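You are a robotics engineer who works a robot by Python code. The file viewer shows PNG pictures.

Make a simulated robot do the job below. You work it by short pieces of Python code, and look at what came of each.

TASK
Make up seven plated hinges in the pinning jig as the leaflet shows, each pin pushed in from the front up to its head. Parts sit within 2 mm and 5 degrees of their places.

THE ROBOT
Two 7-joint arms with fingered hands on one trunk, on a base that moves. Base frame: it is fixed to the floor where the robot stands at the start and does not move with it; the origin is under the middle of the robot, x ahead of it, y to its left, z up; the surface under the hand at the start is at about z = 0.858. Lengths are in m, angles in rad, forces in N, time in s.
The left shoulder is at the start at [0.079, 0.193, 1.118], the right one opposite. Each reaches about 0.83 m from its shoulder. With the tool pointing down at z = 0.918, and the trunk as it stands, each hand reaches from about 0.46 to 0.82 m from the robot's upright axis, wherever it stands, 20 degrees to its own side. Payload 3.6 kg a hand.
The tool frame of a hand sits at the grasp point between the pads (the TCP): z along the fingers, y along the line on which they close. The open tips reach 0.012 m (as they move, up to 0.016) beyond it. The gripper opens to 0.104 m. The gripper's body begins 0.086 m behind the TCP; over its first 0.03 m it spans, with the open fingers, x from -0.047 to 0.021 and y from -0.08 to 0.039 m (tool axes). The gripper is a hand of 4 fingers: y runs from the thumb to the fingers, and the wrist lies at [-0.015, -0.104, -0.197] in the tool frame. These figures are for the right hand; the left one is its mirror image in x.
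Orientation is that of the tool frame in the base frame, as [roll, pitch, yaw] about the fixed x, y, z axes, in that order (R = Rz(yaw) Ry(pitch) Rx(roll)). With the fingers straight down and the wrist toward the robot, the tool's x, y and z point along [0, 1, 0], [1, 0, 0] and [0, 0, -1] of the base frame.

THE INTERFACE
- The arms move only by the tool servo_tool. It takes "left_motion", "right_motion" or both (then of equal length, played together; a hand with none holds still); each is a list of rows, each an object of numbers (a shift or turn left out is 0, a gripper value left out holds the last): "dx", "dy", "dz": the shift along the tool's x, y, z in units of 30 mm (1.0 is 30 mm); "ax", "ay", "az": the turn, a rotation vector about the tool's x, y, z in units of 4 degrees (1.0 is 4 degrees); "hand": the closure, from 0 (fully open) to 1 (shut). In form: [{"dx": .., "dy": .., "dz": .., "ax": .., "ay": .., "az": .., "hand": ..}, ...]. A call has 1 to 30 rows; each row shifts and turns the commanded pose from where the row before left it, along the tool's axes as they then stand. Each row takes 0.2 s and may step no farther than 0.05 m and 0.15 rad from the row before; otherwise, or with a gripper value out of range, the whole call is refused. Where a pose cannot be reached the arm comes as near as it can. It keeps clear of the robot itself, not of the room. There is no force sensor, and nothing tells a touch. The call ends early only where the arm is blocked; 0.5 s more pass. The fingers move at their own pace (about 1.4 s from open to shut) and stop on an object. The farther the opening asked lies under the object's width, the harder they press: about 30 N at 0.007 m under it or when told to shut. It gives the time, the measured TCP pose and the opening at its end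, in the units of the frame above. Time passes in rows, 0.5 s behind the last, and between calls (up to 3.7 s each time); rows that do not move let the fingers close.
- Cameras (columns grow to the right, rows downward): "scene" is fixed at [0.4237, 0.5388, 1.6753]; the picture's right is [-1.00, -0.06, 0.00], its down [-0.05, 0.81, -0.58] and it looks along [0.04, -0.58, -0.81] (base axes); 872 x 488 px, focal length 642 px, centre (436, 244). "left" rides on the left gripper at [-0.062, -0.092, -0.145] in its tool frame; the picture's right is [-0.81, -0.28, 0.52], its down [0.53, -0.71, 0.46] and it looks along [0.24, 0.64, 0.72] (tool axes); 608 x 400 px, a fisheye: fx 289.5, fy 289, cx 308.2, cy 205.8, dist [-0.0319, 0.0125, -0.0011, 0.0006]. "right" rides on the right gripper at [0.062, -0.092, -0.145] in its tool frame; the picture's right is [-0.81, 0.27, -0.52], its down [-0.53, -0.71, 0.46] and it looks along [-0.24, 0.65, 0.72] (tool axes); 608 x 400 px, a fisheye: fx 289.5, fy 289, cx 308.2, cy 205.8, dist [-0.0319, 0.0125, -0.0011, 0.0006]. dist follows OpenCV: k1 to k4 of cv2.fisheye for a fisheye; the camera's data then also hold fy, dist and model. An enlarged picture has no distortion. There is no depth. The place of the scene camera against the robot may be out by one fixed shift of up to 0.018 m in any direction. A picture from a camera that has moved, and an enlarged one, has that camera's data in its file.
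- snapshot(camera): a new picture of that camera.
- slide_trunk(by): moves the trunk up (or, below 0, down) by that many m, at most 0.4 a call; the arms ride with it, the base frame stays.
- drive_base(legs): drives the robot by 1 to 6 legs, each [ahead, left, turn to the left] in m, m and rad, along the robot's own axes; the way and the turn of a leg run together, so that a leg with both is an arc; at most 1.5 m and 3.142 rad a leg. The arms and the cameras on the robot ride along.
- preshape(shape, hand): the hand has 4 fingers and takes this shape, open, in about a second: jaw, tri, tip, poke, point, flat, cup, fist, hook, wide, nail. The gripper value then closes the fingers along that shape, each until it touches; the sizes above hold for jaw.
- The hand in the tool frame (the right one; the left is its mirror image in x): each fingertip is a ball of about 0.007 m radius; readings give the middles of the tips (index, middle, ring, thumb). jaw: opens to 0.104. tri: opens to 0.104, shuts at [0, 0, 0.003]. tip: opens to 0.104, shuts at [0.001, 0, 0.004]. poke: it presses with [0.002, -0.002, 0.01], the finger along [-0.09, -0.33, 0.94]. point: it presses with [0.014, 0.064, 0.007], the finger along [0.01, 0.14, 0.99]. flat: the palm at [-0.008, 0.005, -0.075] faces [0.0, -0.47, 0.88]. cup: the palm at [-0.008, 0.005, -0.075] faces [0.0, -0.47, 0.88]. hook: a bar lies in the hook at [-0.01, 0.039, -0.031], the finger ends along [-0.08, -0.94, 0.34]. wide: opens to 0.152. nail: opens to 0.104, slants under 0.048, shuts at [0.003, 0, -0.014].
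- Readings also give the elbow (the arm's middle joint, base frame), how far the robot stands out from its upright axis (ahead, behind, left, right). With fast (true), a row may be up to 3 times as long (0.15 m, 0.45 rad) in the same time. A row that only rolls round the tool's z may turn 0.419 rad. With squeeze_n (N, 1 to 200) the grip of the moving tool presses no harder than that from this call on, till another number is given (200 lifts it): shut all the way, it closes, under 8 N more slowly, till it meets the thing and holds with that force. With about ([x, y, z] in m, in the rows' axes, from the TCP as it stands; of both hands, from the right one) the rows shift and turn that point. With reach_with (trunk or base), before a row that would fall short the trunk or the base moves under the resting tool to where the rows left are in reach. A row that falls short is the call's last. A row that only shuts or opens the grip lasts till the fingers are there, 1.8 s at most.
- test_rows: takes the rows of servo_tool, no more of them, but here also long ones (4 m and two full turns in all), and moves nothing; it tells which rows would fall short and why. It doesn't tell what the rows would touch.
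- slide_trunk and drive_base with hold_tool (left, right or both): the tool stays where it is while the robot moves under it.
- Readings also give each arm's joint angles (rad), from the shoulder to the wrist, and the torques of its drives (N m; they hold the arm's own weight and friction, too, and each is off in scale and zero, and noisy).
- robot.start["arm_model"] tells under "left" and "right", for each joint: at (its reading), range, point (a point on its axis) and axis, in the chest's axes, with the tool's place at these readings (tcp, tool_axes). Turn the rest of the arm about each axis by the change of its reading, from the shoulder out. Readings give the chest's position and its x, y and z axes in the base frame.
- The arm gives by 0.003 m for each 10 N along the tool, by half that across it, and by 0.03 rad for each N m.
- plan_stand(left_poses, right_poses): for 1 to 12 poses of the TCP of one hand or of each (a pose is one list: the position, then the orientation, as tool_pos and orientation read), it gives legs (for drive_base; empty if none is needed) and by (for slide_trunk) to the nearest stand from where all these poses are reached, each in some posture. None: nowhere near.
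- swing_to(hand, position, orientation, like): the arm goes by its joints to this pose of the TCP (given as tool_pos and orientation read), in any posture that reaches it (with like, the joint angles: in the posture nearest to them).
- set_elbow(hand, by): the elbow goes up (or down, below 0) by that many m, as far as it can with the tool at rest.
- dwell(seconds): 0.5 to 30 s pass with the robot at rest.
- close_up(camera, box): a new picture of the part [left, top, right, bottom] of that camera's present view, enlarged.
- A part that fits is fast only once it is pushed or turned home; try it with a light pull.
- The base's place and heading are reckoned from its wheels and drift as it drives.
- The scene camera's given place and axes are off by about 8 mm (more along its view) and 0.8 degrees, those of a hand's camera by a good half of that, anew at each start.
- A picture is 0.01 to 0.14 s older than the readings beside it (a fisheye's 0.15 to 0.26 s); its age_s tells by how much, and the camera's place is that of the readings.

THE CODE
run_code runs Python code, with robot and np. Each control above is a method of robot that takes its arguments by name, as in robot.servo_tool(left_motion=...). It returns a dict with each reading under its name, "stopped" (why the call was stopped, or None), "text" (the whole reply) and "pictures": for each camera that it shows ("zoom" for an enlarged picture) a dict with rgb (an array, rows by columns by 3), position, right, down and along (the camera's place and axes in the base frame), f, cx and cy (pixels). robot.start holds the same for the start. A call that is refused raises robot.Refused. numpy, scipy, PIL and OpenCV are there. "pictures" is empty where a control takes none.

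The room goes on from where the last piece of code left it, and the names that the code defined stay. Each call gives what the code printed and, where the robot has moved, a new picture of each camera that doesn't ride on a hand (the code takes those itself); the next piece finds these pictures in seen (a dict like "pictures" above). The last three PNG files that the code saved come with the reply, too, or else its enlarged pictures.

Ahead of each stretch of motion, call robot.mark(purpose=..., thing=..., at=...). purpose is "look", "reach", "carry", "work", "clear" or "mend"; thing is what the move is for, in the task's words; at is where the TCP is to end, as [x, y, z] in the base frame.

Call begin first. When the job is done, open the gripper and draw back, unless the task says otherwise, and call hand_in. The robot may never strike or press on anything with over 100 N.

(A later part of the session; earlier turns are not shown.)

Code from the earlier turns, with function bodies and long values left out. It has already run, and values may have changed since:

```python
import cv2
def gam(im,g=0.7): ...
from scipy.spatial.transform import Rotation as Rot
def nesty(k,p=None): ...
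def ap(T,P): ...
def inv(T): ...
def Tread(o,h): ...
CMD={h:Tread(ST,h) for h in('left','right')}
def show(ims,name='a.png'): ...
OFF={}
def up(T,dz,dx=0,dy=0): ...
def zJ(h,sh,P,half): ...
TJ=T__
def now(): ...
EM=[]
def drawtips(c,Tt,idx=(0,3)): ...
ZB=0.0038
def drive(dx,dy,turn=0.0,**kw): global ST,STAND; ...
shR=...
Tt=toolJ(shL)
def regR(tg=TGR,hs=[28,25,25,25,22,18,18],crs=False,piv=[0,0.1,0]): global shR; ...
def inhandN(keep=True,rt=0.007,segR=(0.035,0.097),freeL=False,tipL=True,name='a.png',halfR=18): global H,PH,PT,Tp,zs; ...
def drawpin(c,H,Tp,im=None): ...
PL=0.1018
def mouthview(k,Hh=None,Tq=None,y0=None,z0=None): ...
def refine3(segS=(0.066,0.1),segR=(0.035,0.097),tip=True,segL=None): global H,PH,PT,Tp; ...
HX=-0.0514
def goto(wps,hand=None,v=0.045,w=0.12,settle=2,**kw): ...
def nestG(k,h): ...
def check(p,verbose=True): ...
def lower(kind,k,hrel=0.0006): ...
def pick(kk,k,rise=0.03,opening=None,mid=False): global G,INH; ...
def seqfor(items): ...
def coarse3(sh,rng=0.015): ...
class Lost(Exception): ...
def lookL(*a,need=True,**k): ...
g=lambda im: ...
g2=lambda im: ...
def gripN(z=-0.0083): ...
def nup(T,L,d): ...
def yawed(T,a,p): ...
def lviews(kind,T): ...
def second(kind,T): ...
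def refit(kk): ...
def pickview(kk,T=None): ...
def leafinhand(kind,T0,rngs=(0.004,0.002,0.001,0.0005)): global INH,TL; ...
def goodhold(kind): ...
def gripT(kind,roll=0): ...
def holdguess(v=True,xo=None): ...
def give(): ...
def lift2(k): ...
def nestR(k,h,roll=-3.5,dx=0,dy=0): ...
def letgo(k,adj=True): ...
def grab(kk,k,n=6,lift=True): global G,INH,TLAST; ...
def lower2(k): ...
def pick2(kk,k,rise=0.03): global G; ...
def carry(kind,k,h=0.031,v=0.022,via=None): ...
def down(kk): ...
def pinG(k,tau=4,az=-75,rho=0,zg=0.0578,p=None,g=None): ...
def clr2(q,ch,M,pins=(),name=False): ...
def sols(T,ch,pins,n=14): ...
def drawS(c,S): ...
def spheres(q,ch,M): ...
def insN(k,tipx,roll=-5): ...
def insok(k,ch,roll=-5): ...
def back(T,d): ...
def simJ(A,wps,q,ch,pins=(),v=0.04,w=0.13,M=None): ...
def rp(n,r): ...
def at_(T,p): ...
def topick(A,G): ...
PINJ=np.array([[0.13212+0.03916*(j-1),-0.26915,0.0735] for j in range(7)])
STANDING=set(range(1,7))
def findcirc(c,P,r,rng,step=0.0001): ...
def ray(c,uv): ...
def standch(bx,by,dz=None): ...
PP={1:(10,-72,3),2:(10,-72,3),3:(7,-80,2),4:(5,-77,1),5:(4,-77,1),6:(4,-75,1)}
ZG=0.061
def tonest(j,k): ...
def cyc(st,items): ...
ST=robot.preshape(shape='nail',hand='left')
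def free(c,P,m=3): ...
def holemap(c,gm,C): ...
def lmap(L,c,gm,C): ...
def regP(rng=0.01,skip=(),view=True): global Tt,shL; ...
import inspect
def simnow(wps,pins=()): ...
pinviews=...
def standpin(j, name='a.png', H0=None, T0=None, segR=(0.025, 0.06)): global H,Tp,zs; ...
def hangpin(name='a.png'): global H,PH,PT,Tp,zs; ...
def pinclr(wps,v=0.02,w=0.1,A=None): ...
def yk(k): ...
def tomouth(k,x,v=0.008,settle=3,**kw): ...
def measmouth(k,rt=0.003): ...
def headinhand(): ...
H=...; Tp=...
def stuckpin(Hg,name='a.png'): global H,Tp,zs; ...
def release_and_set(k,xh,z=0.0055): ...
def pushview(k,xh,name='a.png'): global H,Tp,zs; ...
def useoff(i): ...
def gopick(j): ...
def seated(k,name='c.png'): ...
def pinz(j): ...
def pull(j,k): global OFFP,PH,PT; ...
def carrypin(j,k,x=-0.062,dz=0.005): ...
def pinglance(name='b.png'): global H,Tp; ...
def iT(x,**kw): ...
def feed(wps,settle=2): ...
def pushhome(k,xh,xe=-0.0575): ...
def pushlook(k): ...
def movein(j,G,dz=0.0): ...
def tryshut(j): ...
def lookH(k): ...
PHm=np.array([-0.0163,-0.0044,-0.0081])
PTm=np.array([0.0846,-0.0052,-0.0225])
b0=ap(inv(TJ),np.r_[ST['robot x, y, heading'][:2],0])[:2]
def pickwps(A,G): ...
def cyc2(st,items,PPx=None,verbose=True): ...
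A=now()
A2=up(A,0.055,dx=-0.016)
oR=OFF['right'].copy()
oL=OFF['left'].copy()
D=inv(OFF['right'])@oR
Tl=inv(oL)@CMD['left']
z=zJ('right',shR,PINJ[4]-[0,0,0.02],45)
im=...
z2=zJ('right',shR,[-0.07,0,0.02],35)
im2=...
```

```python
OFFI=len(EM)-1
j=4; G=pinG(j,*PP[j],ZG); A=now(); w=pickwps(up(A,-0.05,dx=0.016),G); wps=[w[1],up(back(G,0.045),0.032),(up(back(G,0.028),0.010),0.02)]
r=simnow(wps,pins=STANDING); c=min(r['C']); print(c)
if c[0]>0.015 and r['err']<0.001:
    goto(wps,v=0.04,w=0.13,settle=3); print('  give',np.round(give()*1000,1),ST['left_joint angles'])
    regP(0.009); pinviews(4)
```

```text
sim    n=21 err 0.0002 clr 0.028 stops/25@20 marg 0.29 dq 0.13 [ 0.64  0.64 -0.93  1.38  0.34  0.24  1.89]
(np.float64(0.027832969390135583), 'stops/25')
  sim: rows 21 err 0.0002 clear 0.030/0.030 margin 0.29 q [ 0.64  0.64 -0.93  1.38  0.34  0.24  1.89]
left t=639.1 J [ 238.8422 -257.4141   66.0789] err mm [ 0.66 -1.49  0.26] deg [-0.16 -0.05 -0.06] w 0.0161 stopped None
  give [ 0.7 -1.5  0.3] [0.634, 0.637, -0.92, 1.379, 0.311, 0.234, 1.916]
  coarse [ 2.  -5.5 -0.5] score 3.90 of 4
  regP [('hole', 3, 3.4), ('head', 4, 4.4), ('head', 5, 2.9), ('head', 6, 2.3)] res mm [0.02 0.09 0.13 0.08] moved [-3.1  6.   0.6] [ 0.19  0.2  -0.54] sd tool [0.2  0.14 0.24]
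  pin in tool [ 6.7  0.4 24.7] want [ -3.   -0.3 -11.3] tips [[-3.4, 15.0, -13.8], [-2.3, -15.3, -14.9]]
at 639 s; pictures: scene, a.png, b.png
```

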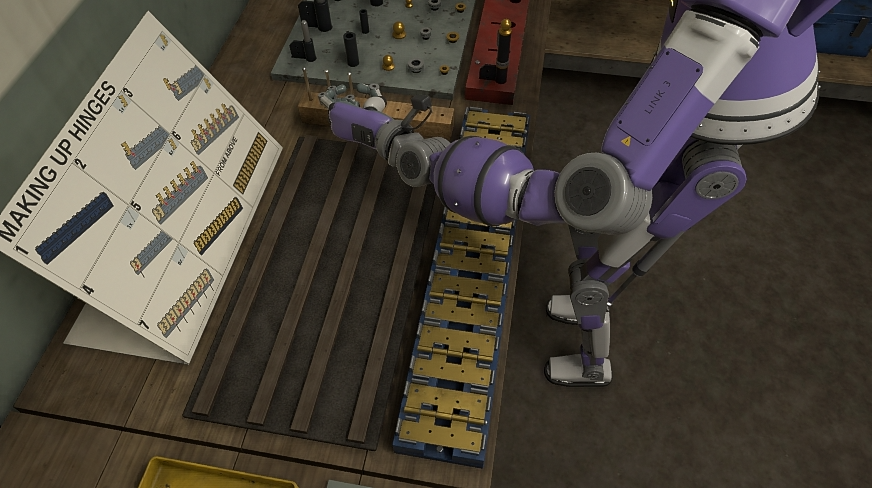

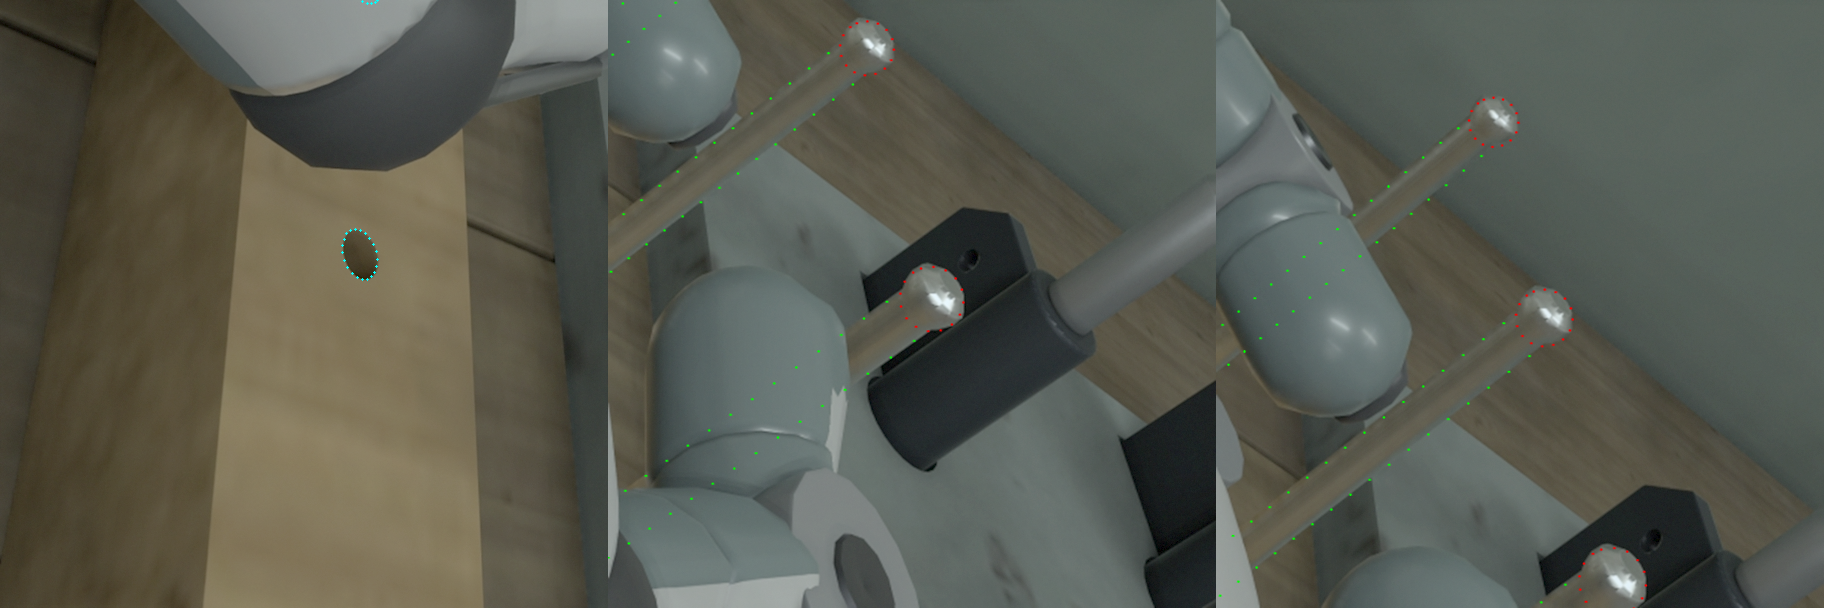

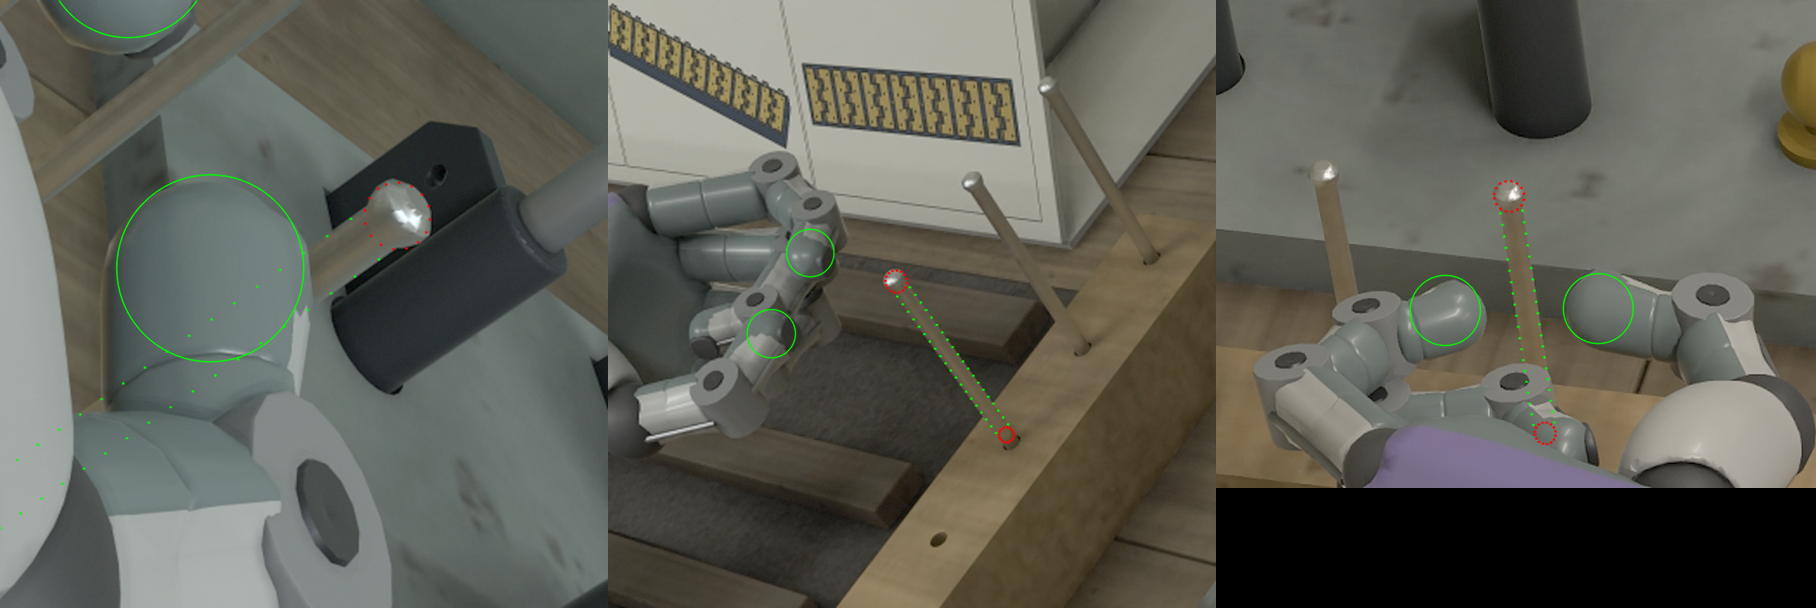

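```python
movein(4,G)
```

```text
sim    n=6 err 0.0001 clr 0.006 pin5/6@5 marg 0.93 dq 0.03 [ 0.67  0.53 -0.94  1.28  0.29  0.24  1.89]
   [(0.024, 'stops/25'), (0.024, 'stops/25'), (0.021, 'stops/32'), (0.014, 'pin5/6'), (0.008, 'pin5/6'), (0.006, 'pin5/6')] no pins (np.float64(0.018564882945050244), 'stops/32')
  sim: rows 6 err 0.0000 clear 0.016/0.016 margin 0.93 q [ 0.67  0.53 -0.94  1.28  0.29  0.24  1.89]
left t=640.8 J [ 248.6849 -291.0552   52.1995] err mm [-0.62 -1.88  1.1 ] deg [-0.3  -0.01 -0.02] w 0.0161 stopped None
  give [-0.6 -1.9  1.1]
  coarse [ 0.5 -1.   0.5] score 3.97 of 4
  regP [('hole', 3, 3.3), ('head', 4, 2.7), ('head', 5, 2.3), ('head', 6, 2.1)] res mm [0.   0.04 0.09 0.06] moved [-0.9  1.4 -0.4] [ 0.04  0.21 -0.07] sd tool [0.12 0.12 0.19]
  pin in tool [ -3.6   0.2 -10.3]
left t=642.7 J [ 249.1457 -290.6979   52.1993] err mm [-0.12 -1.58  1.1 ] deg [-0.3  -0.01 -0.02] w 0.0 stopped None
  give [-0.1 -1.6  1.1] 0.0
  coarse [-0.5  0.5 -0.5] score 2.97 of 3
  regP [('hole', 3, 3.3), ('head', 5, 2.4), ('head', 6, 2.1)] res mm [0.01 0.02 0.02] moved [ 0.6 -0.7  0.3] [ 0.05  0.08 -0.07] sd tool [0.19 0.12 0.24]
  head score 3.31 [-2.9 -3.6 -0.4]
  head score 2.50 [-3.5 -2.   0.8]
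  gap [np.float64(0.08), np.float64(0.08)]
  head [ 246.5 -272.5   73.2] moved [-3.1 -3.4 -0.3] tilt deg [2.1 2.3]
  t=642.7 pin in tool: head [-15.76  -3.66 -10.5 ] tip [85.44 -2.91  0.56] @idx [-3.61 -9.71] @mid [-3.48 -7.82] tips [[-3.5, 5.2, -13.2], [7.6, -3.0, -52.9], [-2.8, -10.1, -14.7]]
at 643 s; pictures: scene, a.png
```

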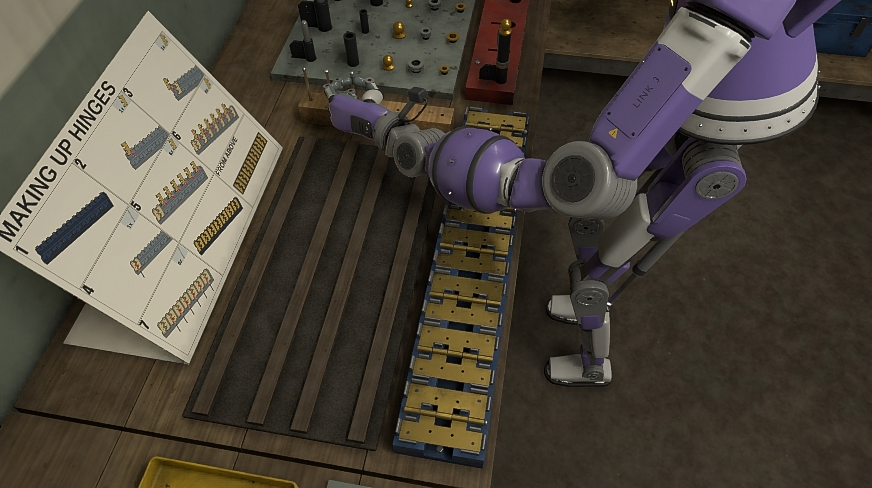

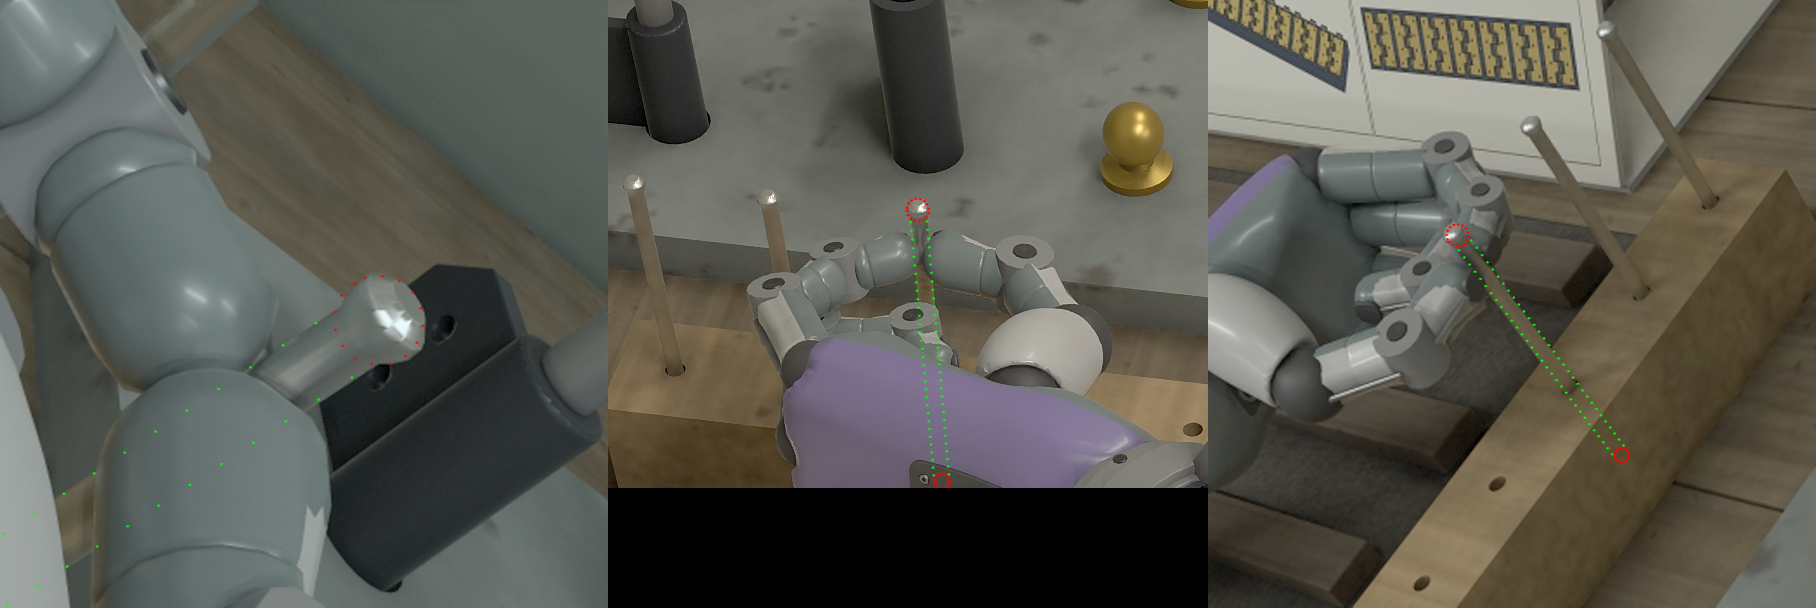

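```python
GP=np.array([-0.003,-0.0036,-0.0103]); k=3; pull(4,k)
```

```text
sim    n=9 err 0.0000 clr 0.007 pin5/6@1 marg 0.93 dq 0.03 [ 0.67  0.57 -0.91  1.39  0.35  0.22  1.95]
  sim: rows 9 err 0.0000 clear 0.014/0.014 margin 0.93 q [ 0.67  0.57 -0.91  1.39  0.35  0.22  1.95]
CHECK FAILED
  give [-0.1 -1.6  1.1] 0.0
  coarse [ 0.5 -0.5 -0.5] score 2.98 of 3
  regP [('hole', 3, 3.3), ('head', 5, 2.4), ('head', 6, 2.1)] res mm [0.   0.01 0.01] moved [0.  0.  0.1] [ 0.   -0.03  0.03] sd tool [0.19 0.12 0.23]
  head score 3.83 [ 0.8  1.4 -0.7]
  head score 2.30 [ 0.3  1.3 -1.4]
  gap [np.float64(0.15), np.float64(0.15)]
  dir [0.5 5.5] 1.063287018361262 1.5793496224974337 1.1305369065314543
  pin fit n=13 ends=2 med=0.025 len=101.80 dH [-0.26  0.26  0.28] dT [0.49 0.71 0.33]
  t=642.7 pin in tool: head [-15.9   -4.07 -10.62] tip [85.44 -2.35 -1.08] @idx [-3.95 -9.92] @mid [-3.65 -8.29] tips [[-3.5, 5.2, -13.2], [7.6, -3.0, -52.9], [-2.8, -10.1, -14.7]]
at 643 s; pictures: a.png
```

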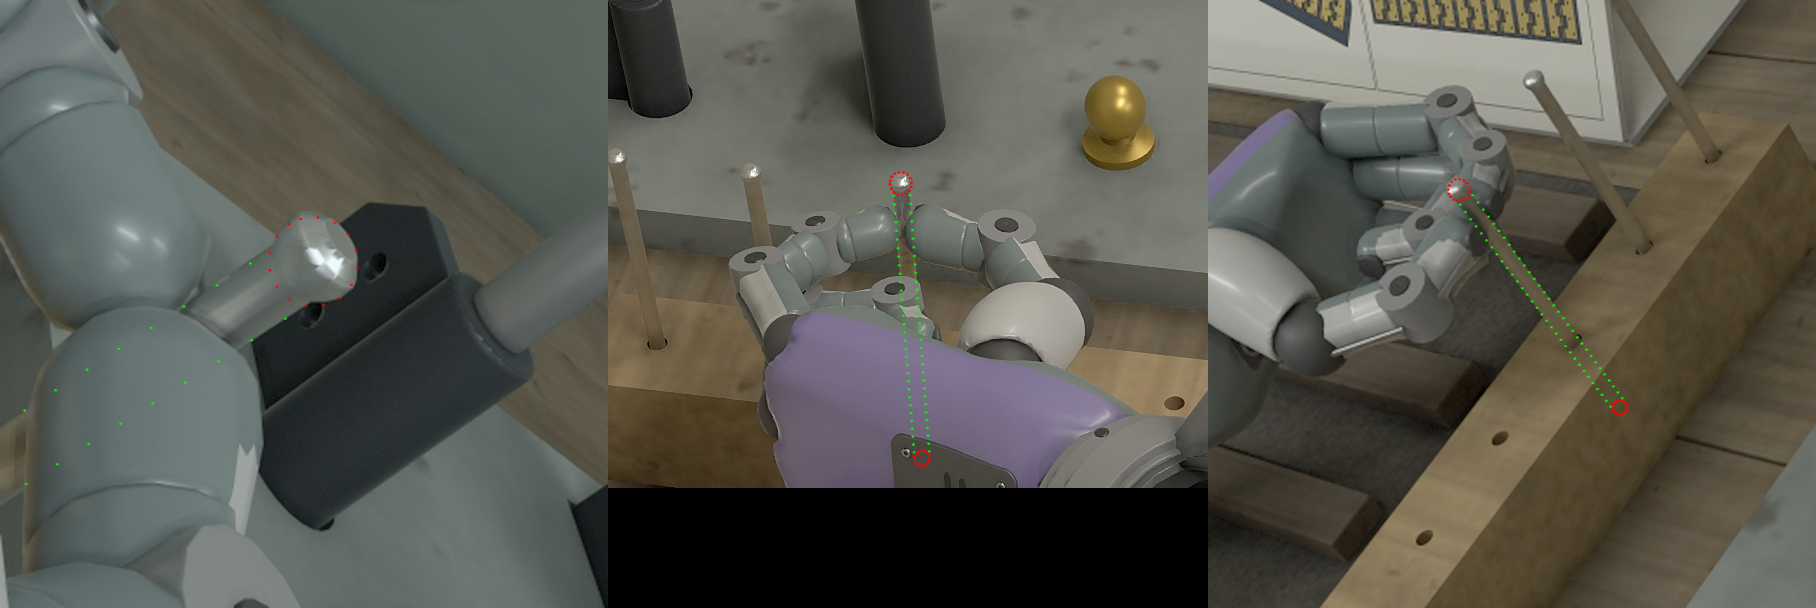

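```python
CLIM=0.009
exec(inspect.getsource(check).replace('>0.015','>CLIM'))
STANDING.add(4); regP(0.003,skip=(4,),view=False); pull(4,k)
```

```text
coarse [0. 0. 0.] score 3.00 of 3
  regP [('hole', 3, 3.2), ('head', 5, 2.3), ('head', 6, 2.0)] res mm [0.   0.02 0.01] moved [0.  0.1 0.1] [ 0.02 -0.04  0.05] sd tool [0.19 0.12 0.23]
   sim    n=9 err 0.0000 clr 0.007 pin5/6@1 marg 0.93 dq 0.03 [ 0.67  0.57 -0.9   1.39  0.35  0.22  1.95]
  sim: rows 9 err 0.0000 clear 0.014/0.014 margin 0.93 q [ 0.67  0.57 -0.9   1.39  0.35  0.22  1.95]
left t=645.0 J [ 254.0558 -289.0031  101.3938] err mm [ 1.16 -1.04 -1.14] deg [-0.19  0.17 -0.27] w 0.0 stopped None
  give [ 1.2 -1.  -1.1] 0.0
  coarse [ 0.5 -1.   1. ] score 1.99 of 2
  regP [('hole', 3, 3.7), ('hole', 4, 3.2)] res mm [0.01 0.01] moved [ 0.4  0.4 -2.7] [-0.02  0.    0.04] sd tool [0.63 0.41 0.73]
  head score 2.02 [ 0.   0.3 -0.8]
  head score 4.35 [1.8 0.3 0.5]
  gap [np.float64(0.13), np.float64(0.13)]
  dir [ -2.5 -10.5] 1.9891335140763202 0.771703944250938 0.3639215522832475
  pin fit n=19 ends=1 med=0.013 len=101.80 dH [-1.85  1.18  0.57] dT [2.41 2.33 0.45]
  t=645.0 pin in tool: head [-15.16  -3.77  -6.75] tip [ 84.96  -3.73 -25.14] @idx [-3.77 -7.97] @mid [ -3.76 -11.15] tips [[-3.5, 5.2, -13.2], [8.3, -2.6, -56.0], [-1.7, -9.6, -14.1]]
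at 645 s; pictures: scene, a.png
```

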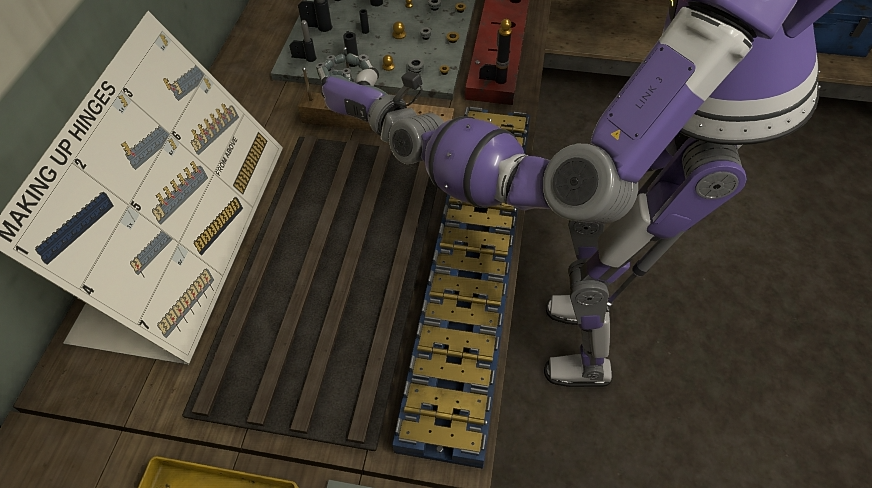

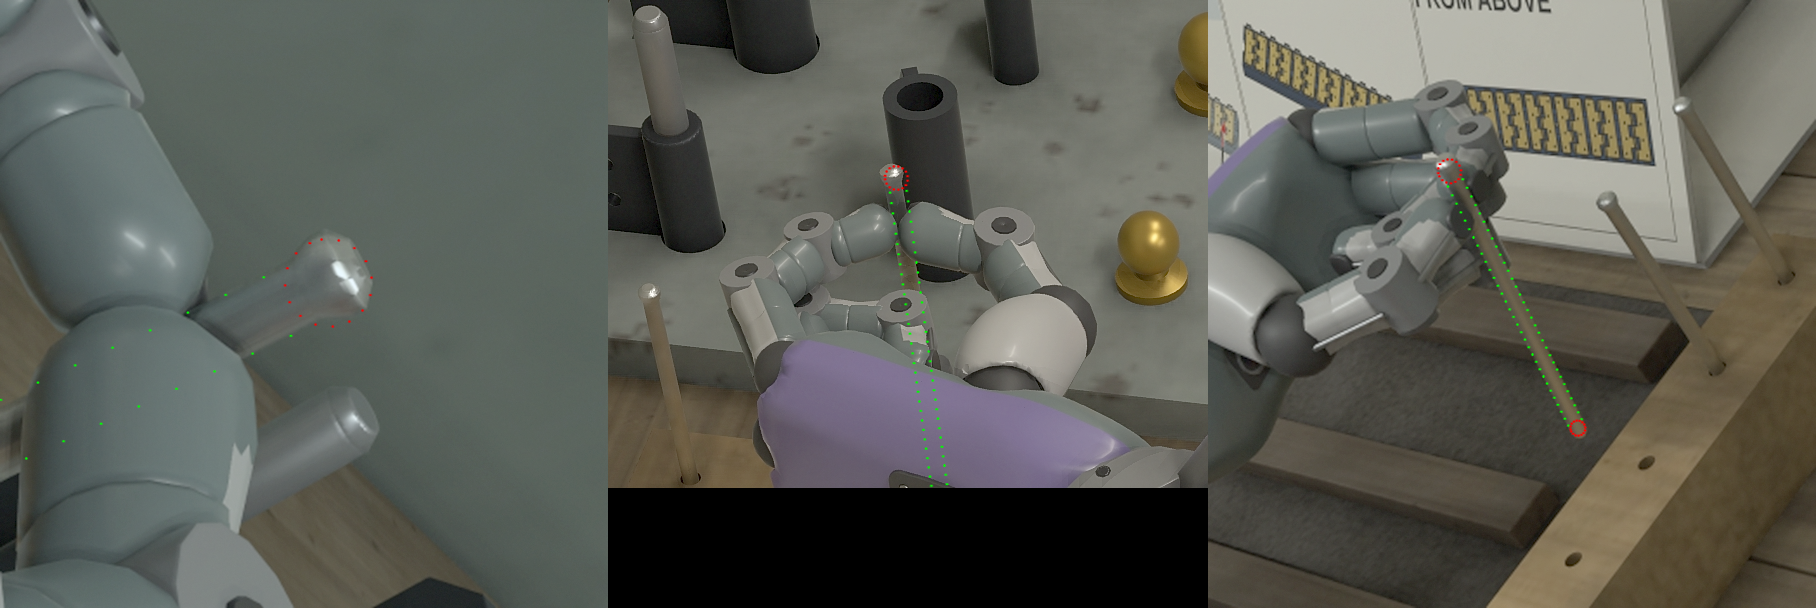

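```python
PH,PT=PHm.copy(),PTm.copy()
if carrypin(4,k,x=-0.064,dz=0.005):
    lookH(k); OFFI=len(EM)-1; pinglance(); inhandN(freeL=True,rt=0.007); refine3(); mouthview(k)
```

```text
sim    n=21 err 0.0001 clr 0.033 pin5/6@0 marg 0.55 dq 0.11 [ 0.65  1.62 -1.37  1.9  -0.83  0.87  1.21]
  pin clearance 0.0157 block @0 of 31
  sim: rows 31 err 0.0001 clear 0.048/0.048 margin 0.54 q [ 0.64  1.62 -1.37  1.9  -0.83  0.87  1.21]
left t=652.3 J [-156.6764  -10.5872   -4.8609] err mm [ 2.41 -0.71 -1.36] deg [-0.02  0.28 -0.27] w 0.0 stopped None
  give [ 2.4 -0.7 -1.4] 0.0 [0.604, 1.618, -1.333, 1.906, -0.84, 0.86, 1.213]
  fit n=447 holes=5 med=0.056mm d [-1.24  2.5   0.41] [0.43 0.13 0.24] sd [0.32 0.11 0.25]
  hand was off by [ 1.2 -2.  -0.6] 0.51 deg
  guess [-164.7   -2.2    8.1] [-62.8  -2.6   8.3]
  ends 2.18 3.96 shaft 2.57 len 101.77
  pin fit n=18 ends=2 med=0.038 len=101.80 dH [ 0.09 -0.14 -0.09] dT [ 0.1  -0.01  0.09]
  t=652.3 pin in tool: head [-15.2   -3.48  -7.59] tip [ 85.26  -8.19 -23.36] @idx [-3.8  -8.64] @mid [ -4.61 -11.35] tips [[-3.5, 5.2, -13.2], [8.3, -2.6, -56.0], [-2.2, -9.1, -15.3]]
  pin J head [-163.71   -3.17    7.53] tip [-61.99   0.43   8.81]
  pin fit n=21 ends=3 med=0.057 len=101.90 dH [-0.01 -0.03  0.08] dT [ 0.1  -0.12  0.02]
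  t=652.3 pin in tool: head [-15.21  -3.44  -7.66] tip [ 85.35  -8.08 -23.39] @idx [-3.75 -8.71] @mid [ -4.55 -11.42] tips [[-3.5, 5.2, -13.2], [8.3, -2.6, -56.0], [-2.2, -9.1, -15.3]]
  pin J head [-163.72   -3.21    7.6 ] tip [-61.89   0.31   8.83]
at 652 s; pictures: scene, b.png, a.png, c.png
```

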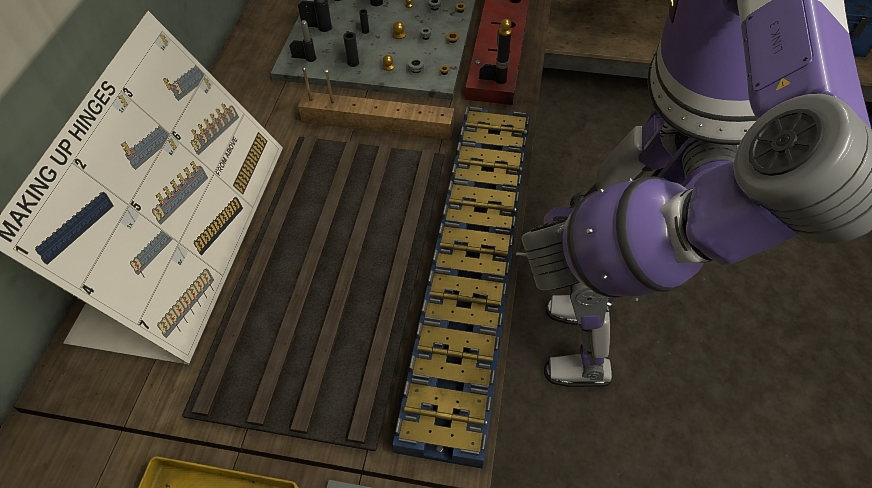

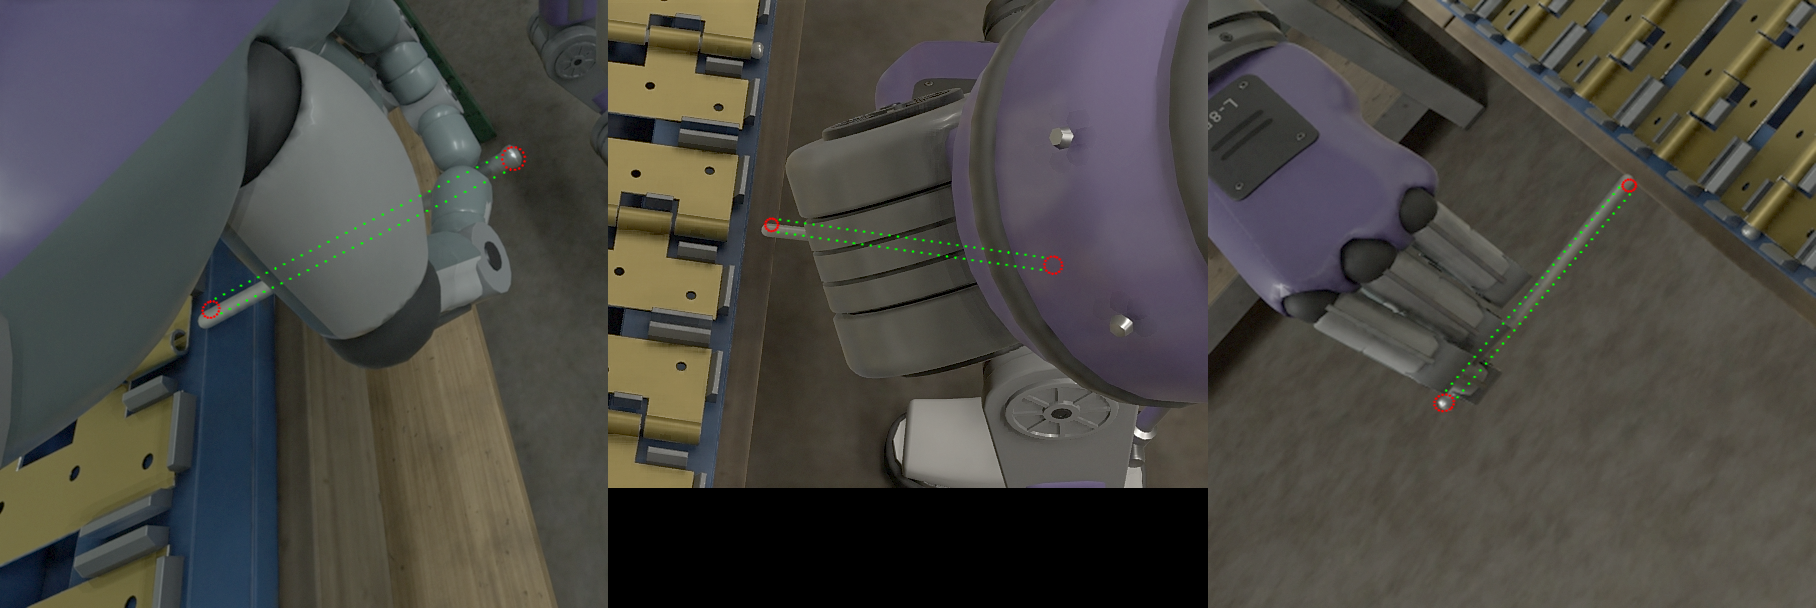

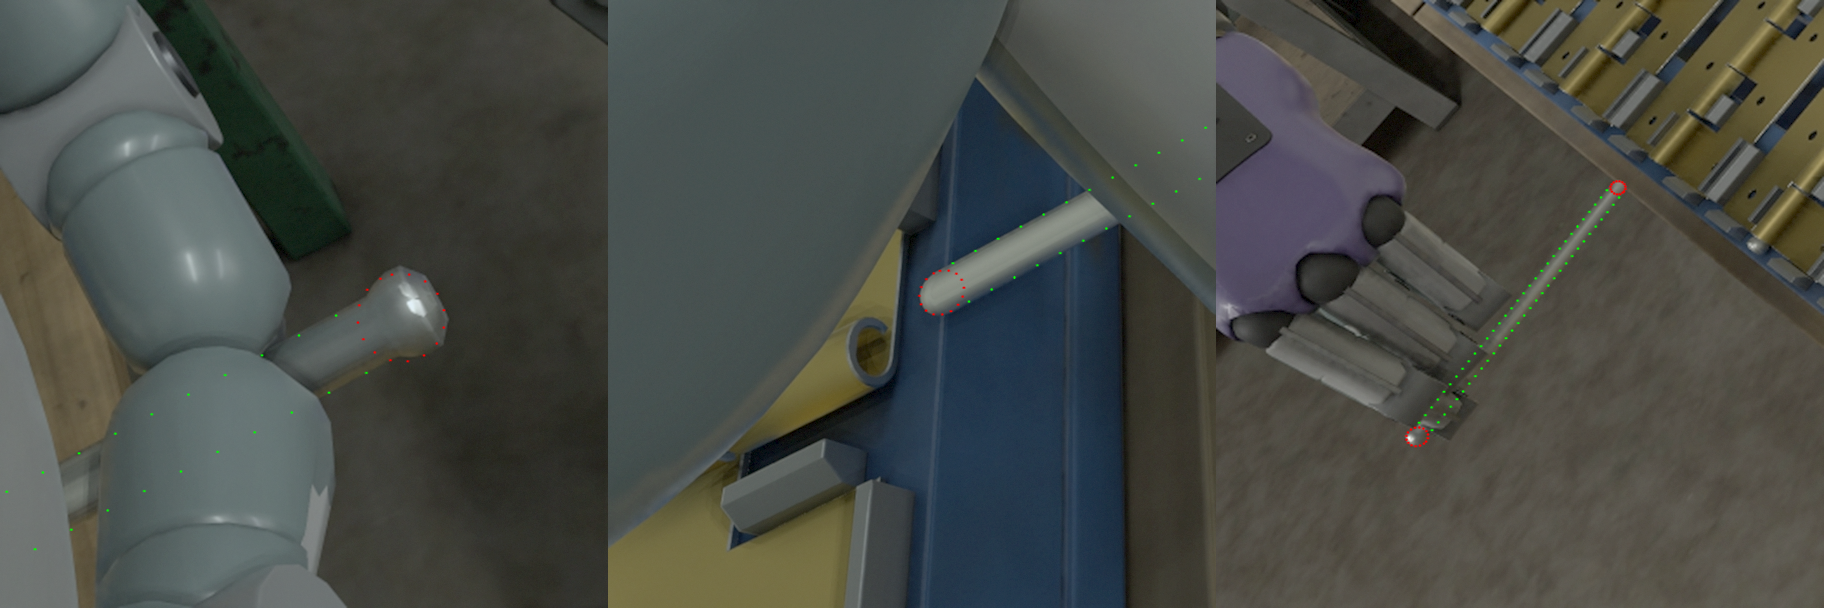

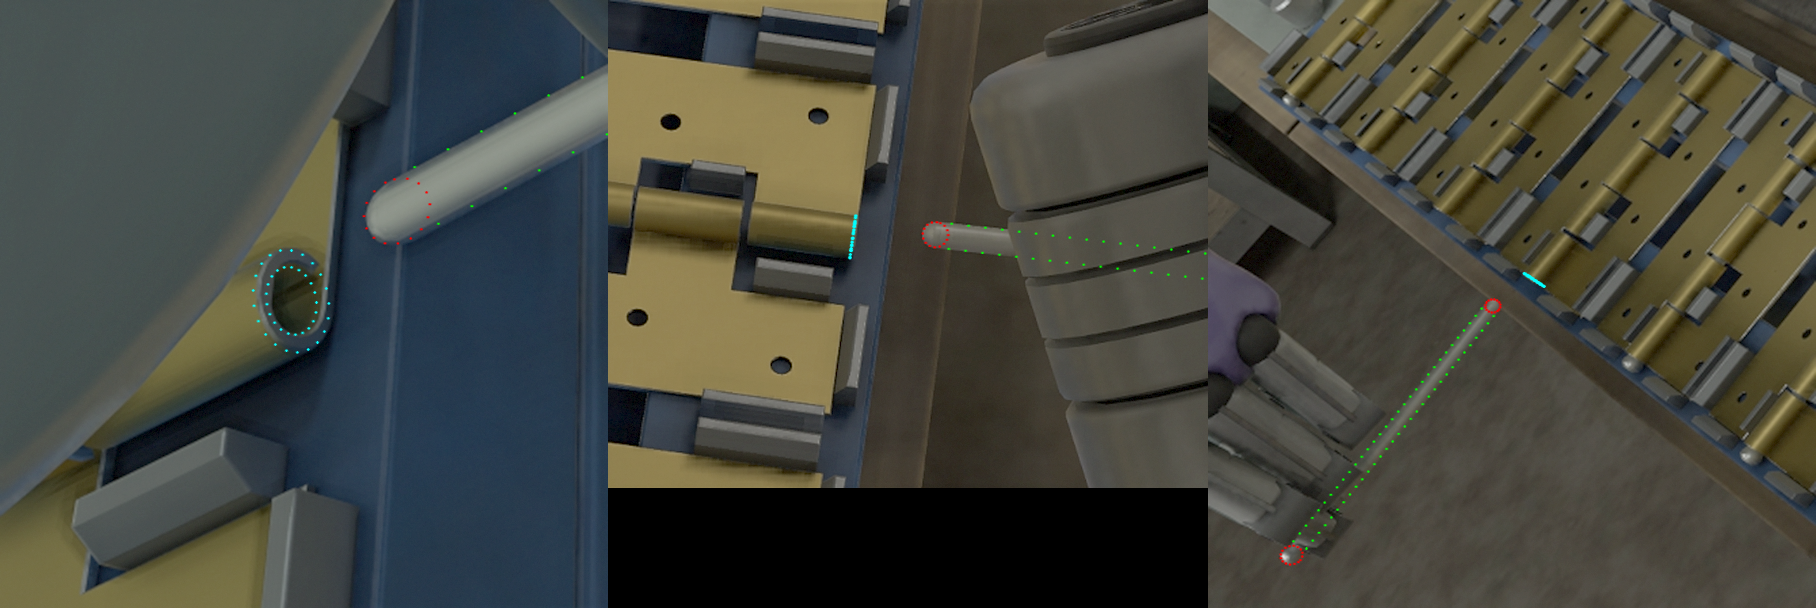

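```python
PHk,PTk=PH.copy(),PT.copy()
tomouth(k,-0.0525,dz=-0.0005); measmouth(k)
```

```text
sim: rows 3 err 0.0000 clear 0.126/0.126 margin 0.62 q [ 0.62  1.57 -1.31  1.86 -0.88  0.92  1.24]
left t=653.6 J [-149.0496   -7.0476   -9.268 ] err mm [ 1.18  0.43 -1.21] deg [ 0.08  0.18 -0.18] w 0.0 stopped None
  give [ 1.2  0.4 -1.2] 0.0
  fit n=408 holes=5 med=0.047mm d [ 0.24 -1.24  0.08] [-0.08  0.08  0.01] sd [0.35 0.14 0.27]
  ends 2.02 3.19 shaft 2.43 len 101.96
  pin fit n=18 ends=2 med=0.037 len=101.30 dH [ 0.18 -0.11 -0.32] dT [-0.47  0.06  0.24]
  t=653.6 pin in tool: head [-15.22  -3.45  -7.48] tip [ 84.72  -8.19 -23.32] @idx [-3.77 -8.54] @mid [ -4.59 -11.29] tips [[-3.5, 5.2, -13.2], [8.3, -2.6, -56.0], [-2.2, -9.1, -15.3]]
  pin J head [-154.67    0.93    2.88] tip [-53.37   1.07   3.22]
  pin fit n=21 ends=2 med=0.052 len=101.15 dH [ 0.1  -0.02 -0.04] dT [-0.05 -0.    0.05]
  t=653.6 pin in tool: head [-15.12  -3.44  -7.45] tip [ 84.66  -8.18 -23.36] @idx [-3.76 -8.5 ] @mid [ -4.58 -11.26] tips [[-3.5, 5.2, -13.2], [8.3, -2.6, -56.0], [-2.2, -9.1, -15.3]]
  pin J head [-154.58    0.91    2.83] tip [-53.42   1.07   3.27]
  tip off (y,z) mm [ 1.38 -0.53] head off [ 1.23 -0.97]
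at 654 s; pictures: scene, a.png, c.png
```

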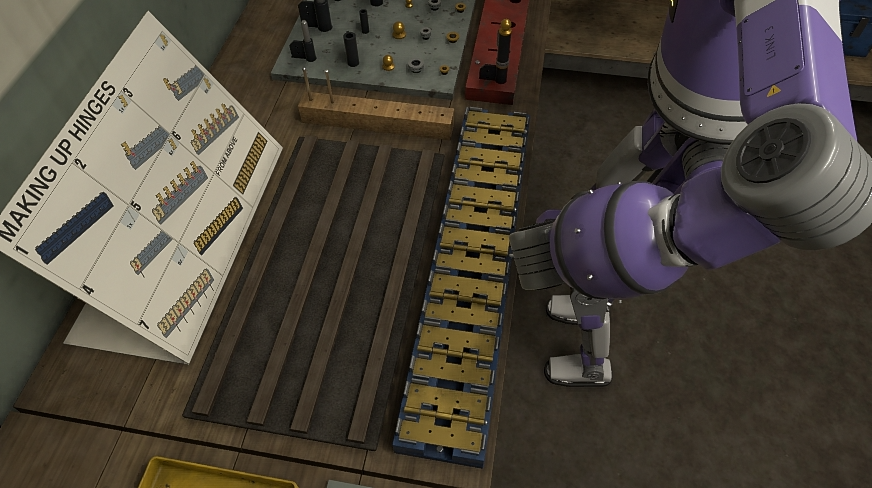

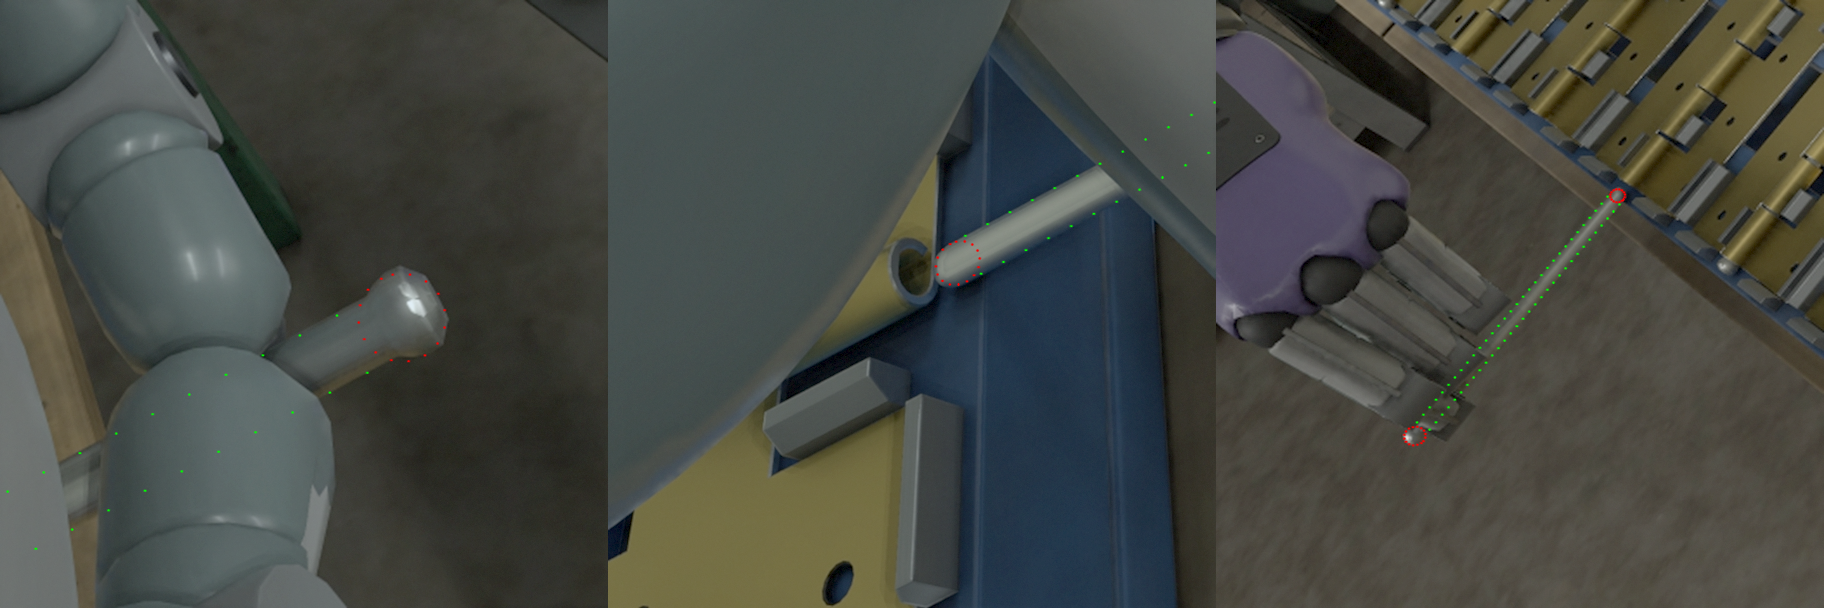

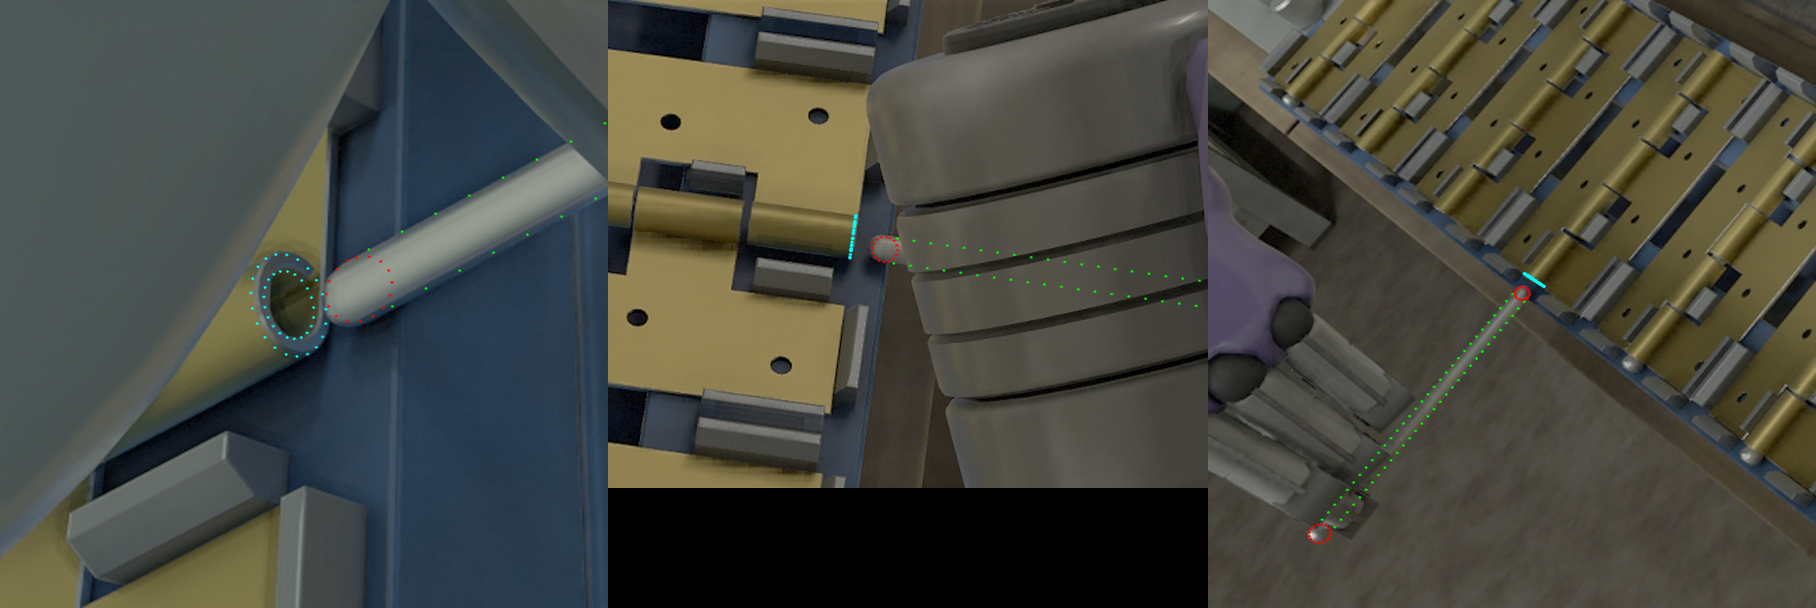

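```python
PH=np.array([-0.0155,-0.0035,-0.0075]); PT=np.array([0.0849,-0.0082,-0.0234]); PHk,PTk=PH.copy(),PT.copy()
tomouth(k,-0.0513,dz=0.0,dy=0.0)
def measmouth2(k):
    global H,Tp,PH,PT
    lookL(False,piv=[-0.04,nesty(k),0]); inhandN(freeL=True,rt=0.003); mouthview(k); print('  tip off (y,z) mm',np.round((Tp[1:]-[yk(k),ZB])*1000,2),'head off',np.round((H[1:]-[yk(k),ZB])*1000,2),'by hand',np.round((ap(Tt,PTk)-[0,yk(k),ZB])*1000,2)); PH,PT=PHk.copy(),PTk.copy()
measmouth2(k)
```

```text
sim: rows 1 err 0.0000 clear 0.126/0.126 margin 0.65 q [ 0.62  1.57 -1.3   1.86 -0.89  0.93  1.25]
left t=654.5 J [-147.0526   -7.7193   -7.2728] err mm [ 1.38  1.07 -0.02] deg [ 0.14 -0.02 -0.14] w 0.0 stopped None
  give [ 1.4  1.1 -0. ] 0.0
  fit n=422 holes=5 med=0.048mm d [ 0.46  0.68 -1.73] [-0.06  0.03 -0.03] sd [0.31 0.12 0.26]
  ends 2.23 3.77 shaft 2.48 len 102.09
  pin fit n=18 ends=2 med=0.058 len=101.92 dH [ 0.17 -0.36 -0.48] dT [-0.    0.06  0.13]
  t=654.5 pin in tool: head [-15.1   -3.31  -7.23] tip [ 85.44  -8.07 -23.28] @idx [-3.62 -8.29] @mid [ -4.44 -11.05] tips [[-3.5, 5.2, -13.2], [8.3, -2.6, -56.0], [-2.2, -9.1, -15.3]]
  pin J head [-153.17   -1.28    5.16] tip [-51.25  -1.17   5.34]
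  tip off (y,z) mm [-0.85  1.54] head off [-0.97  1.36] by hand [-51.76  -0.69   1.72]
at 655 s; pictures: scene, a.png, c.png
```

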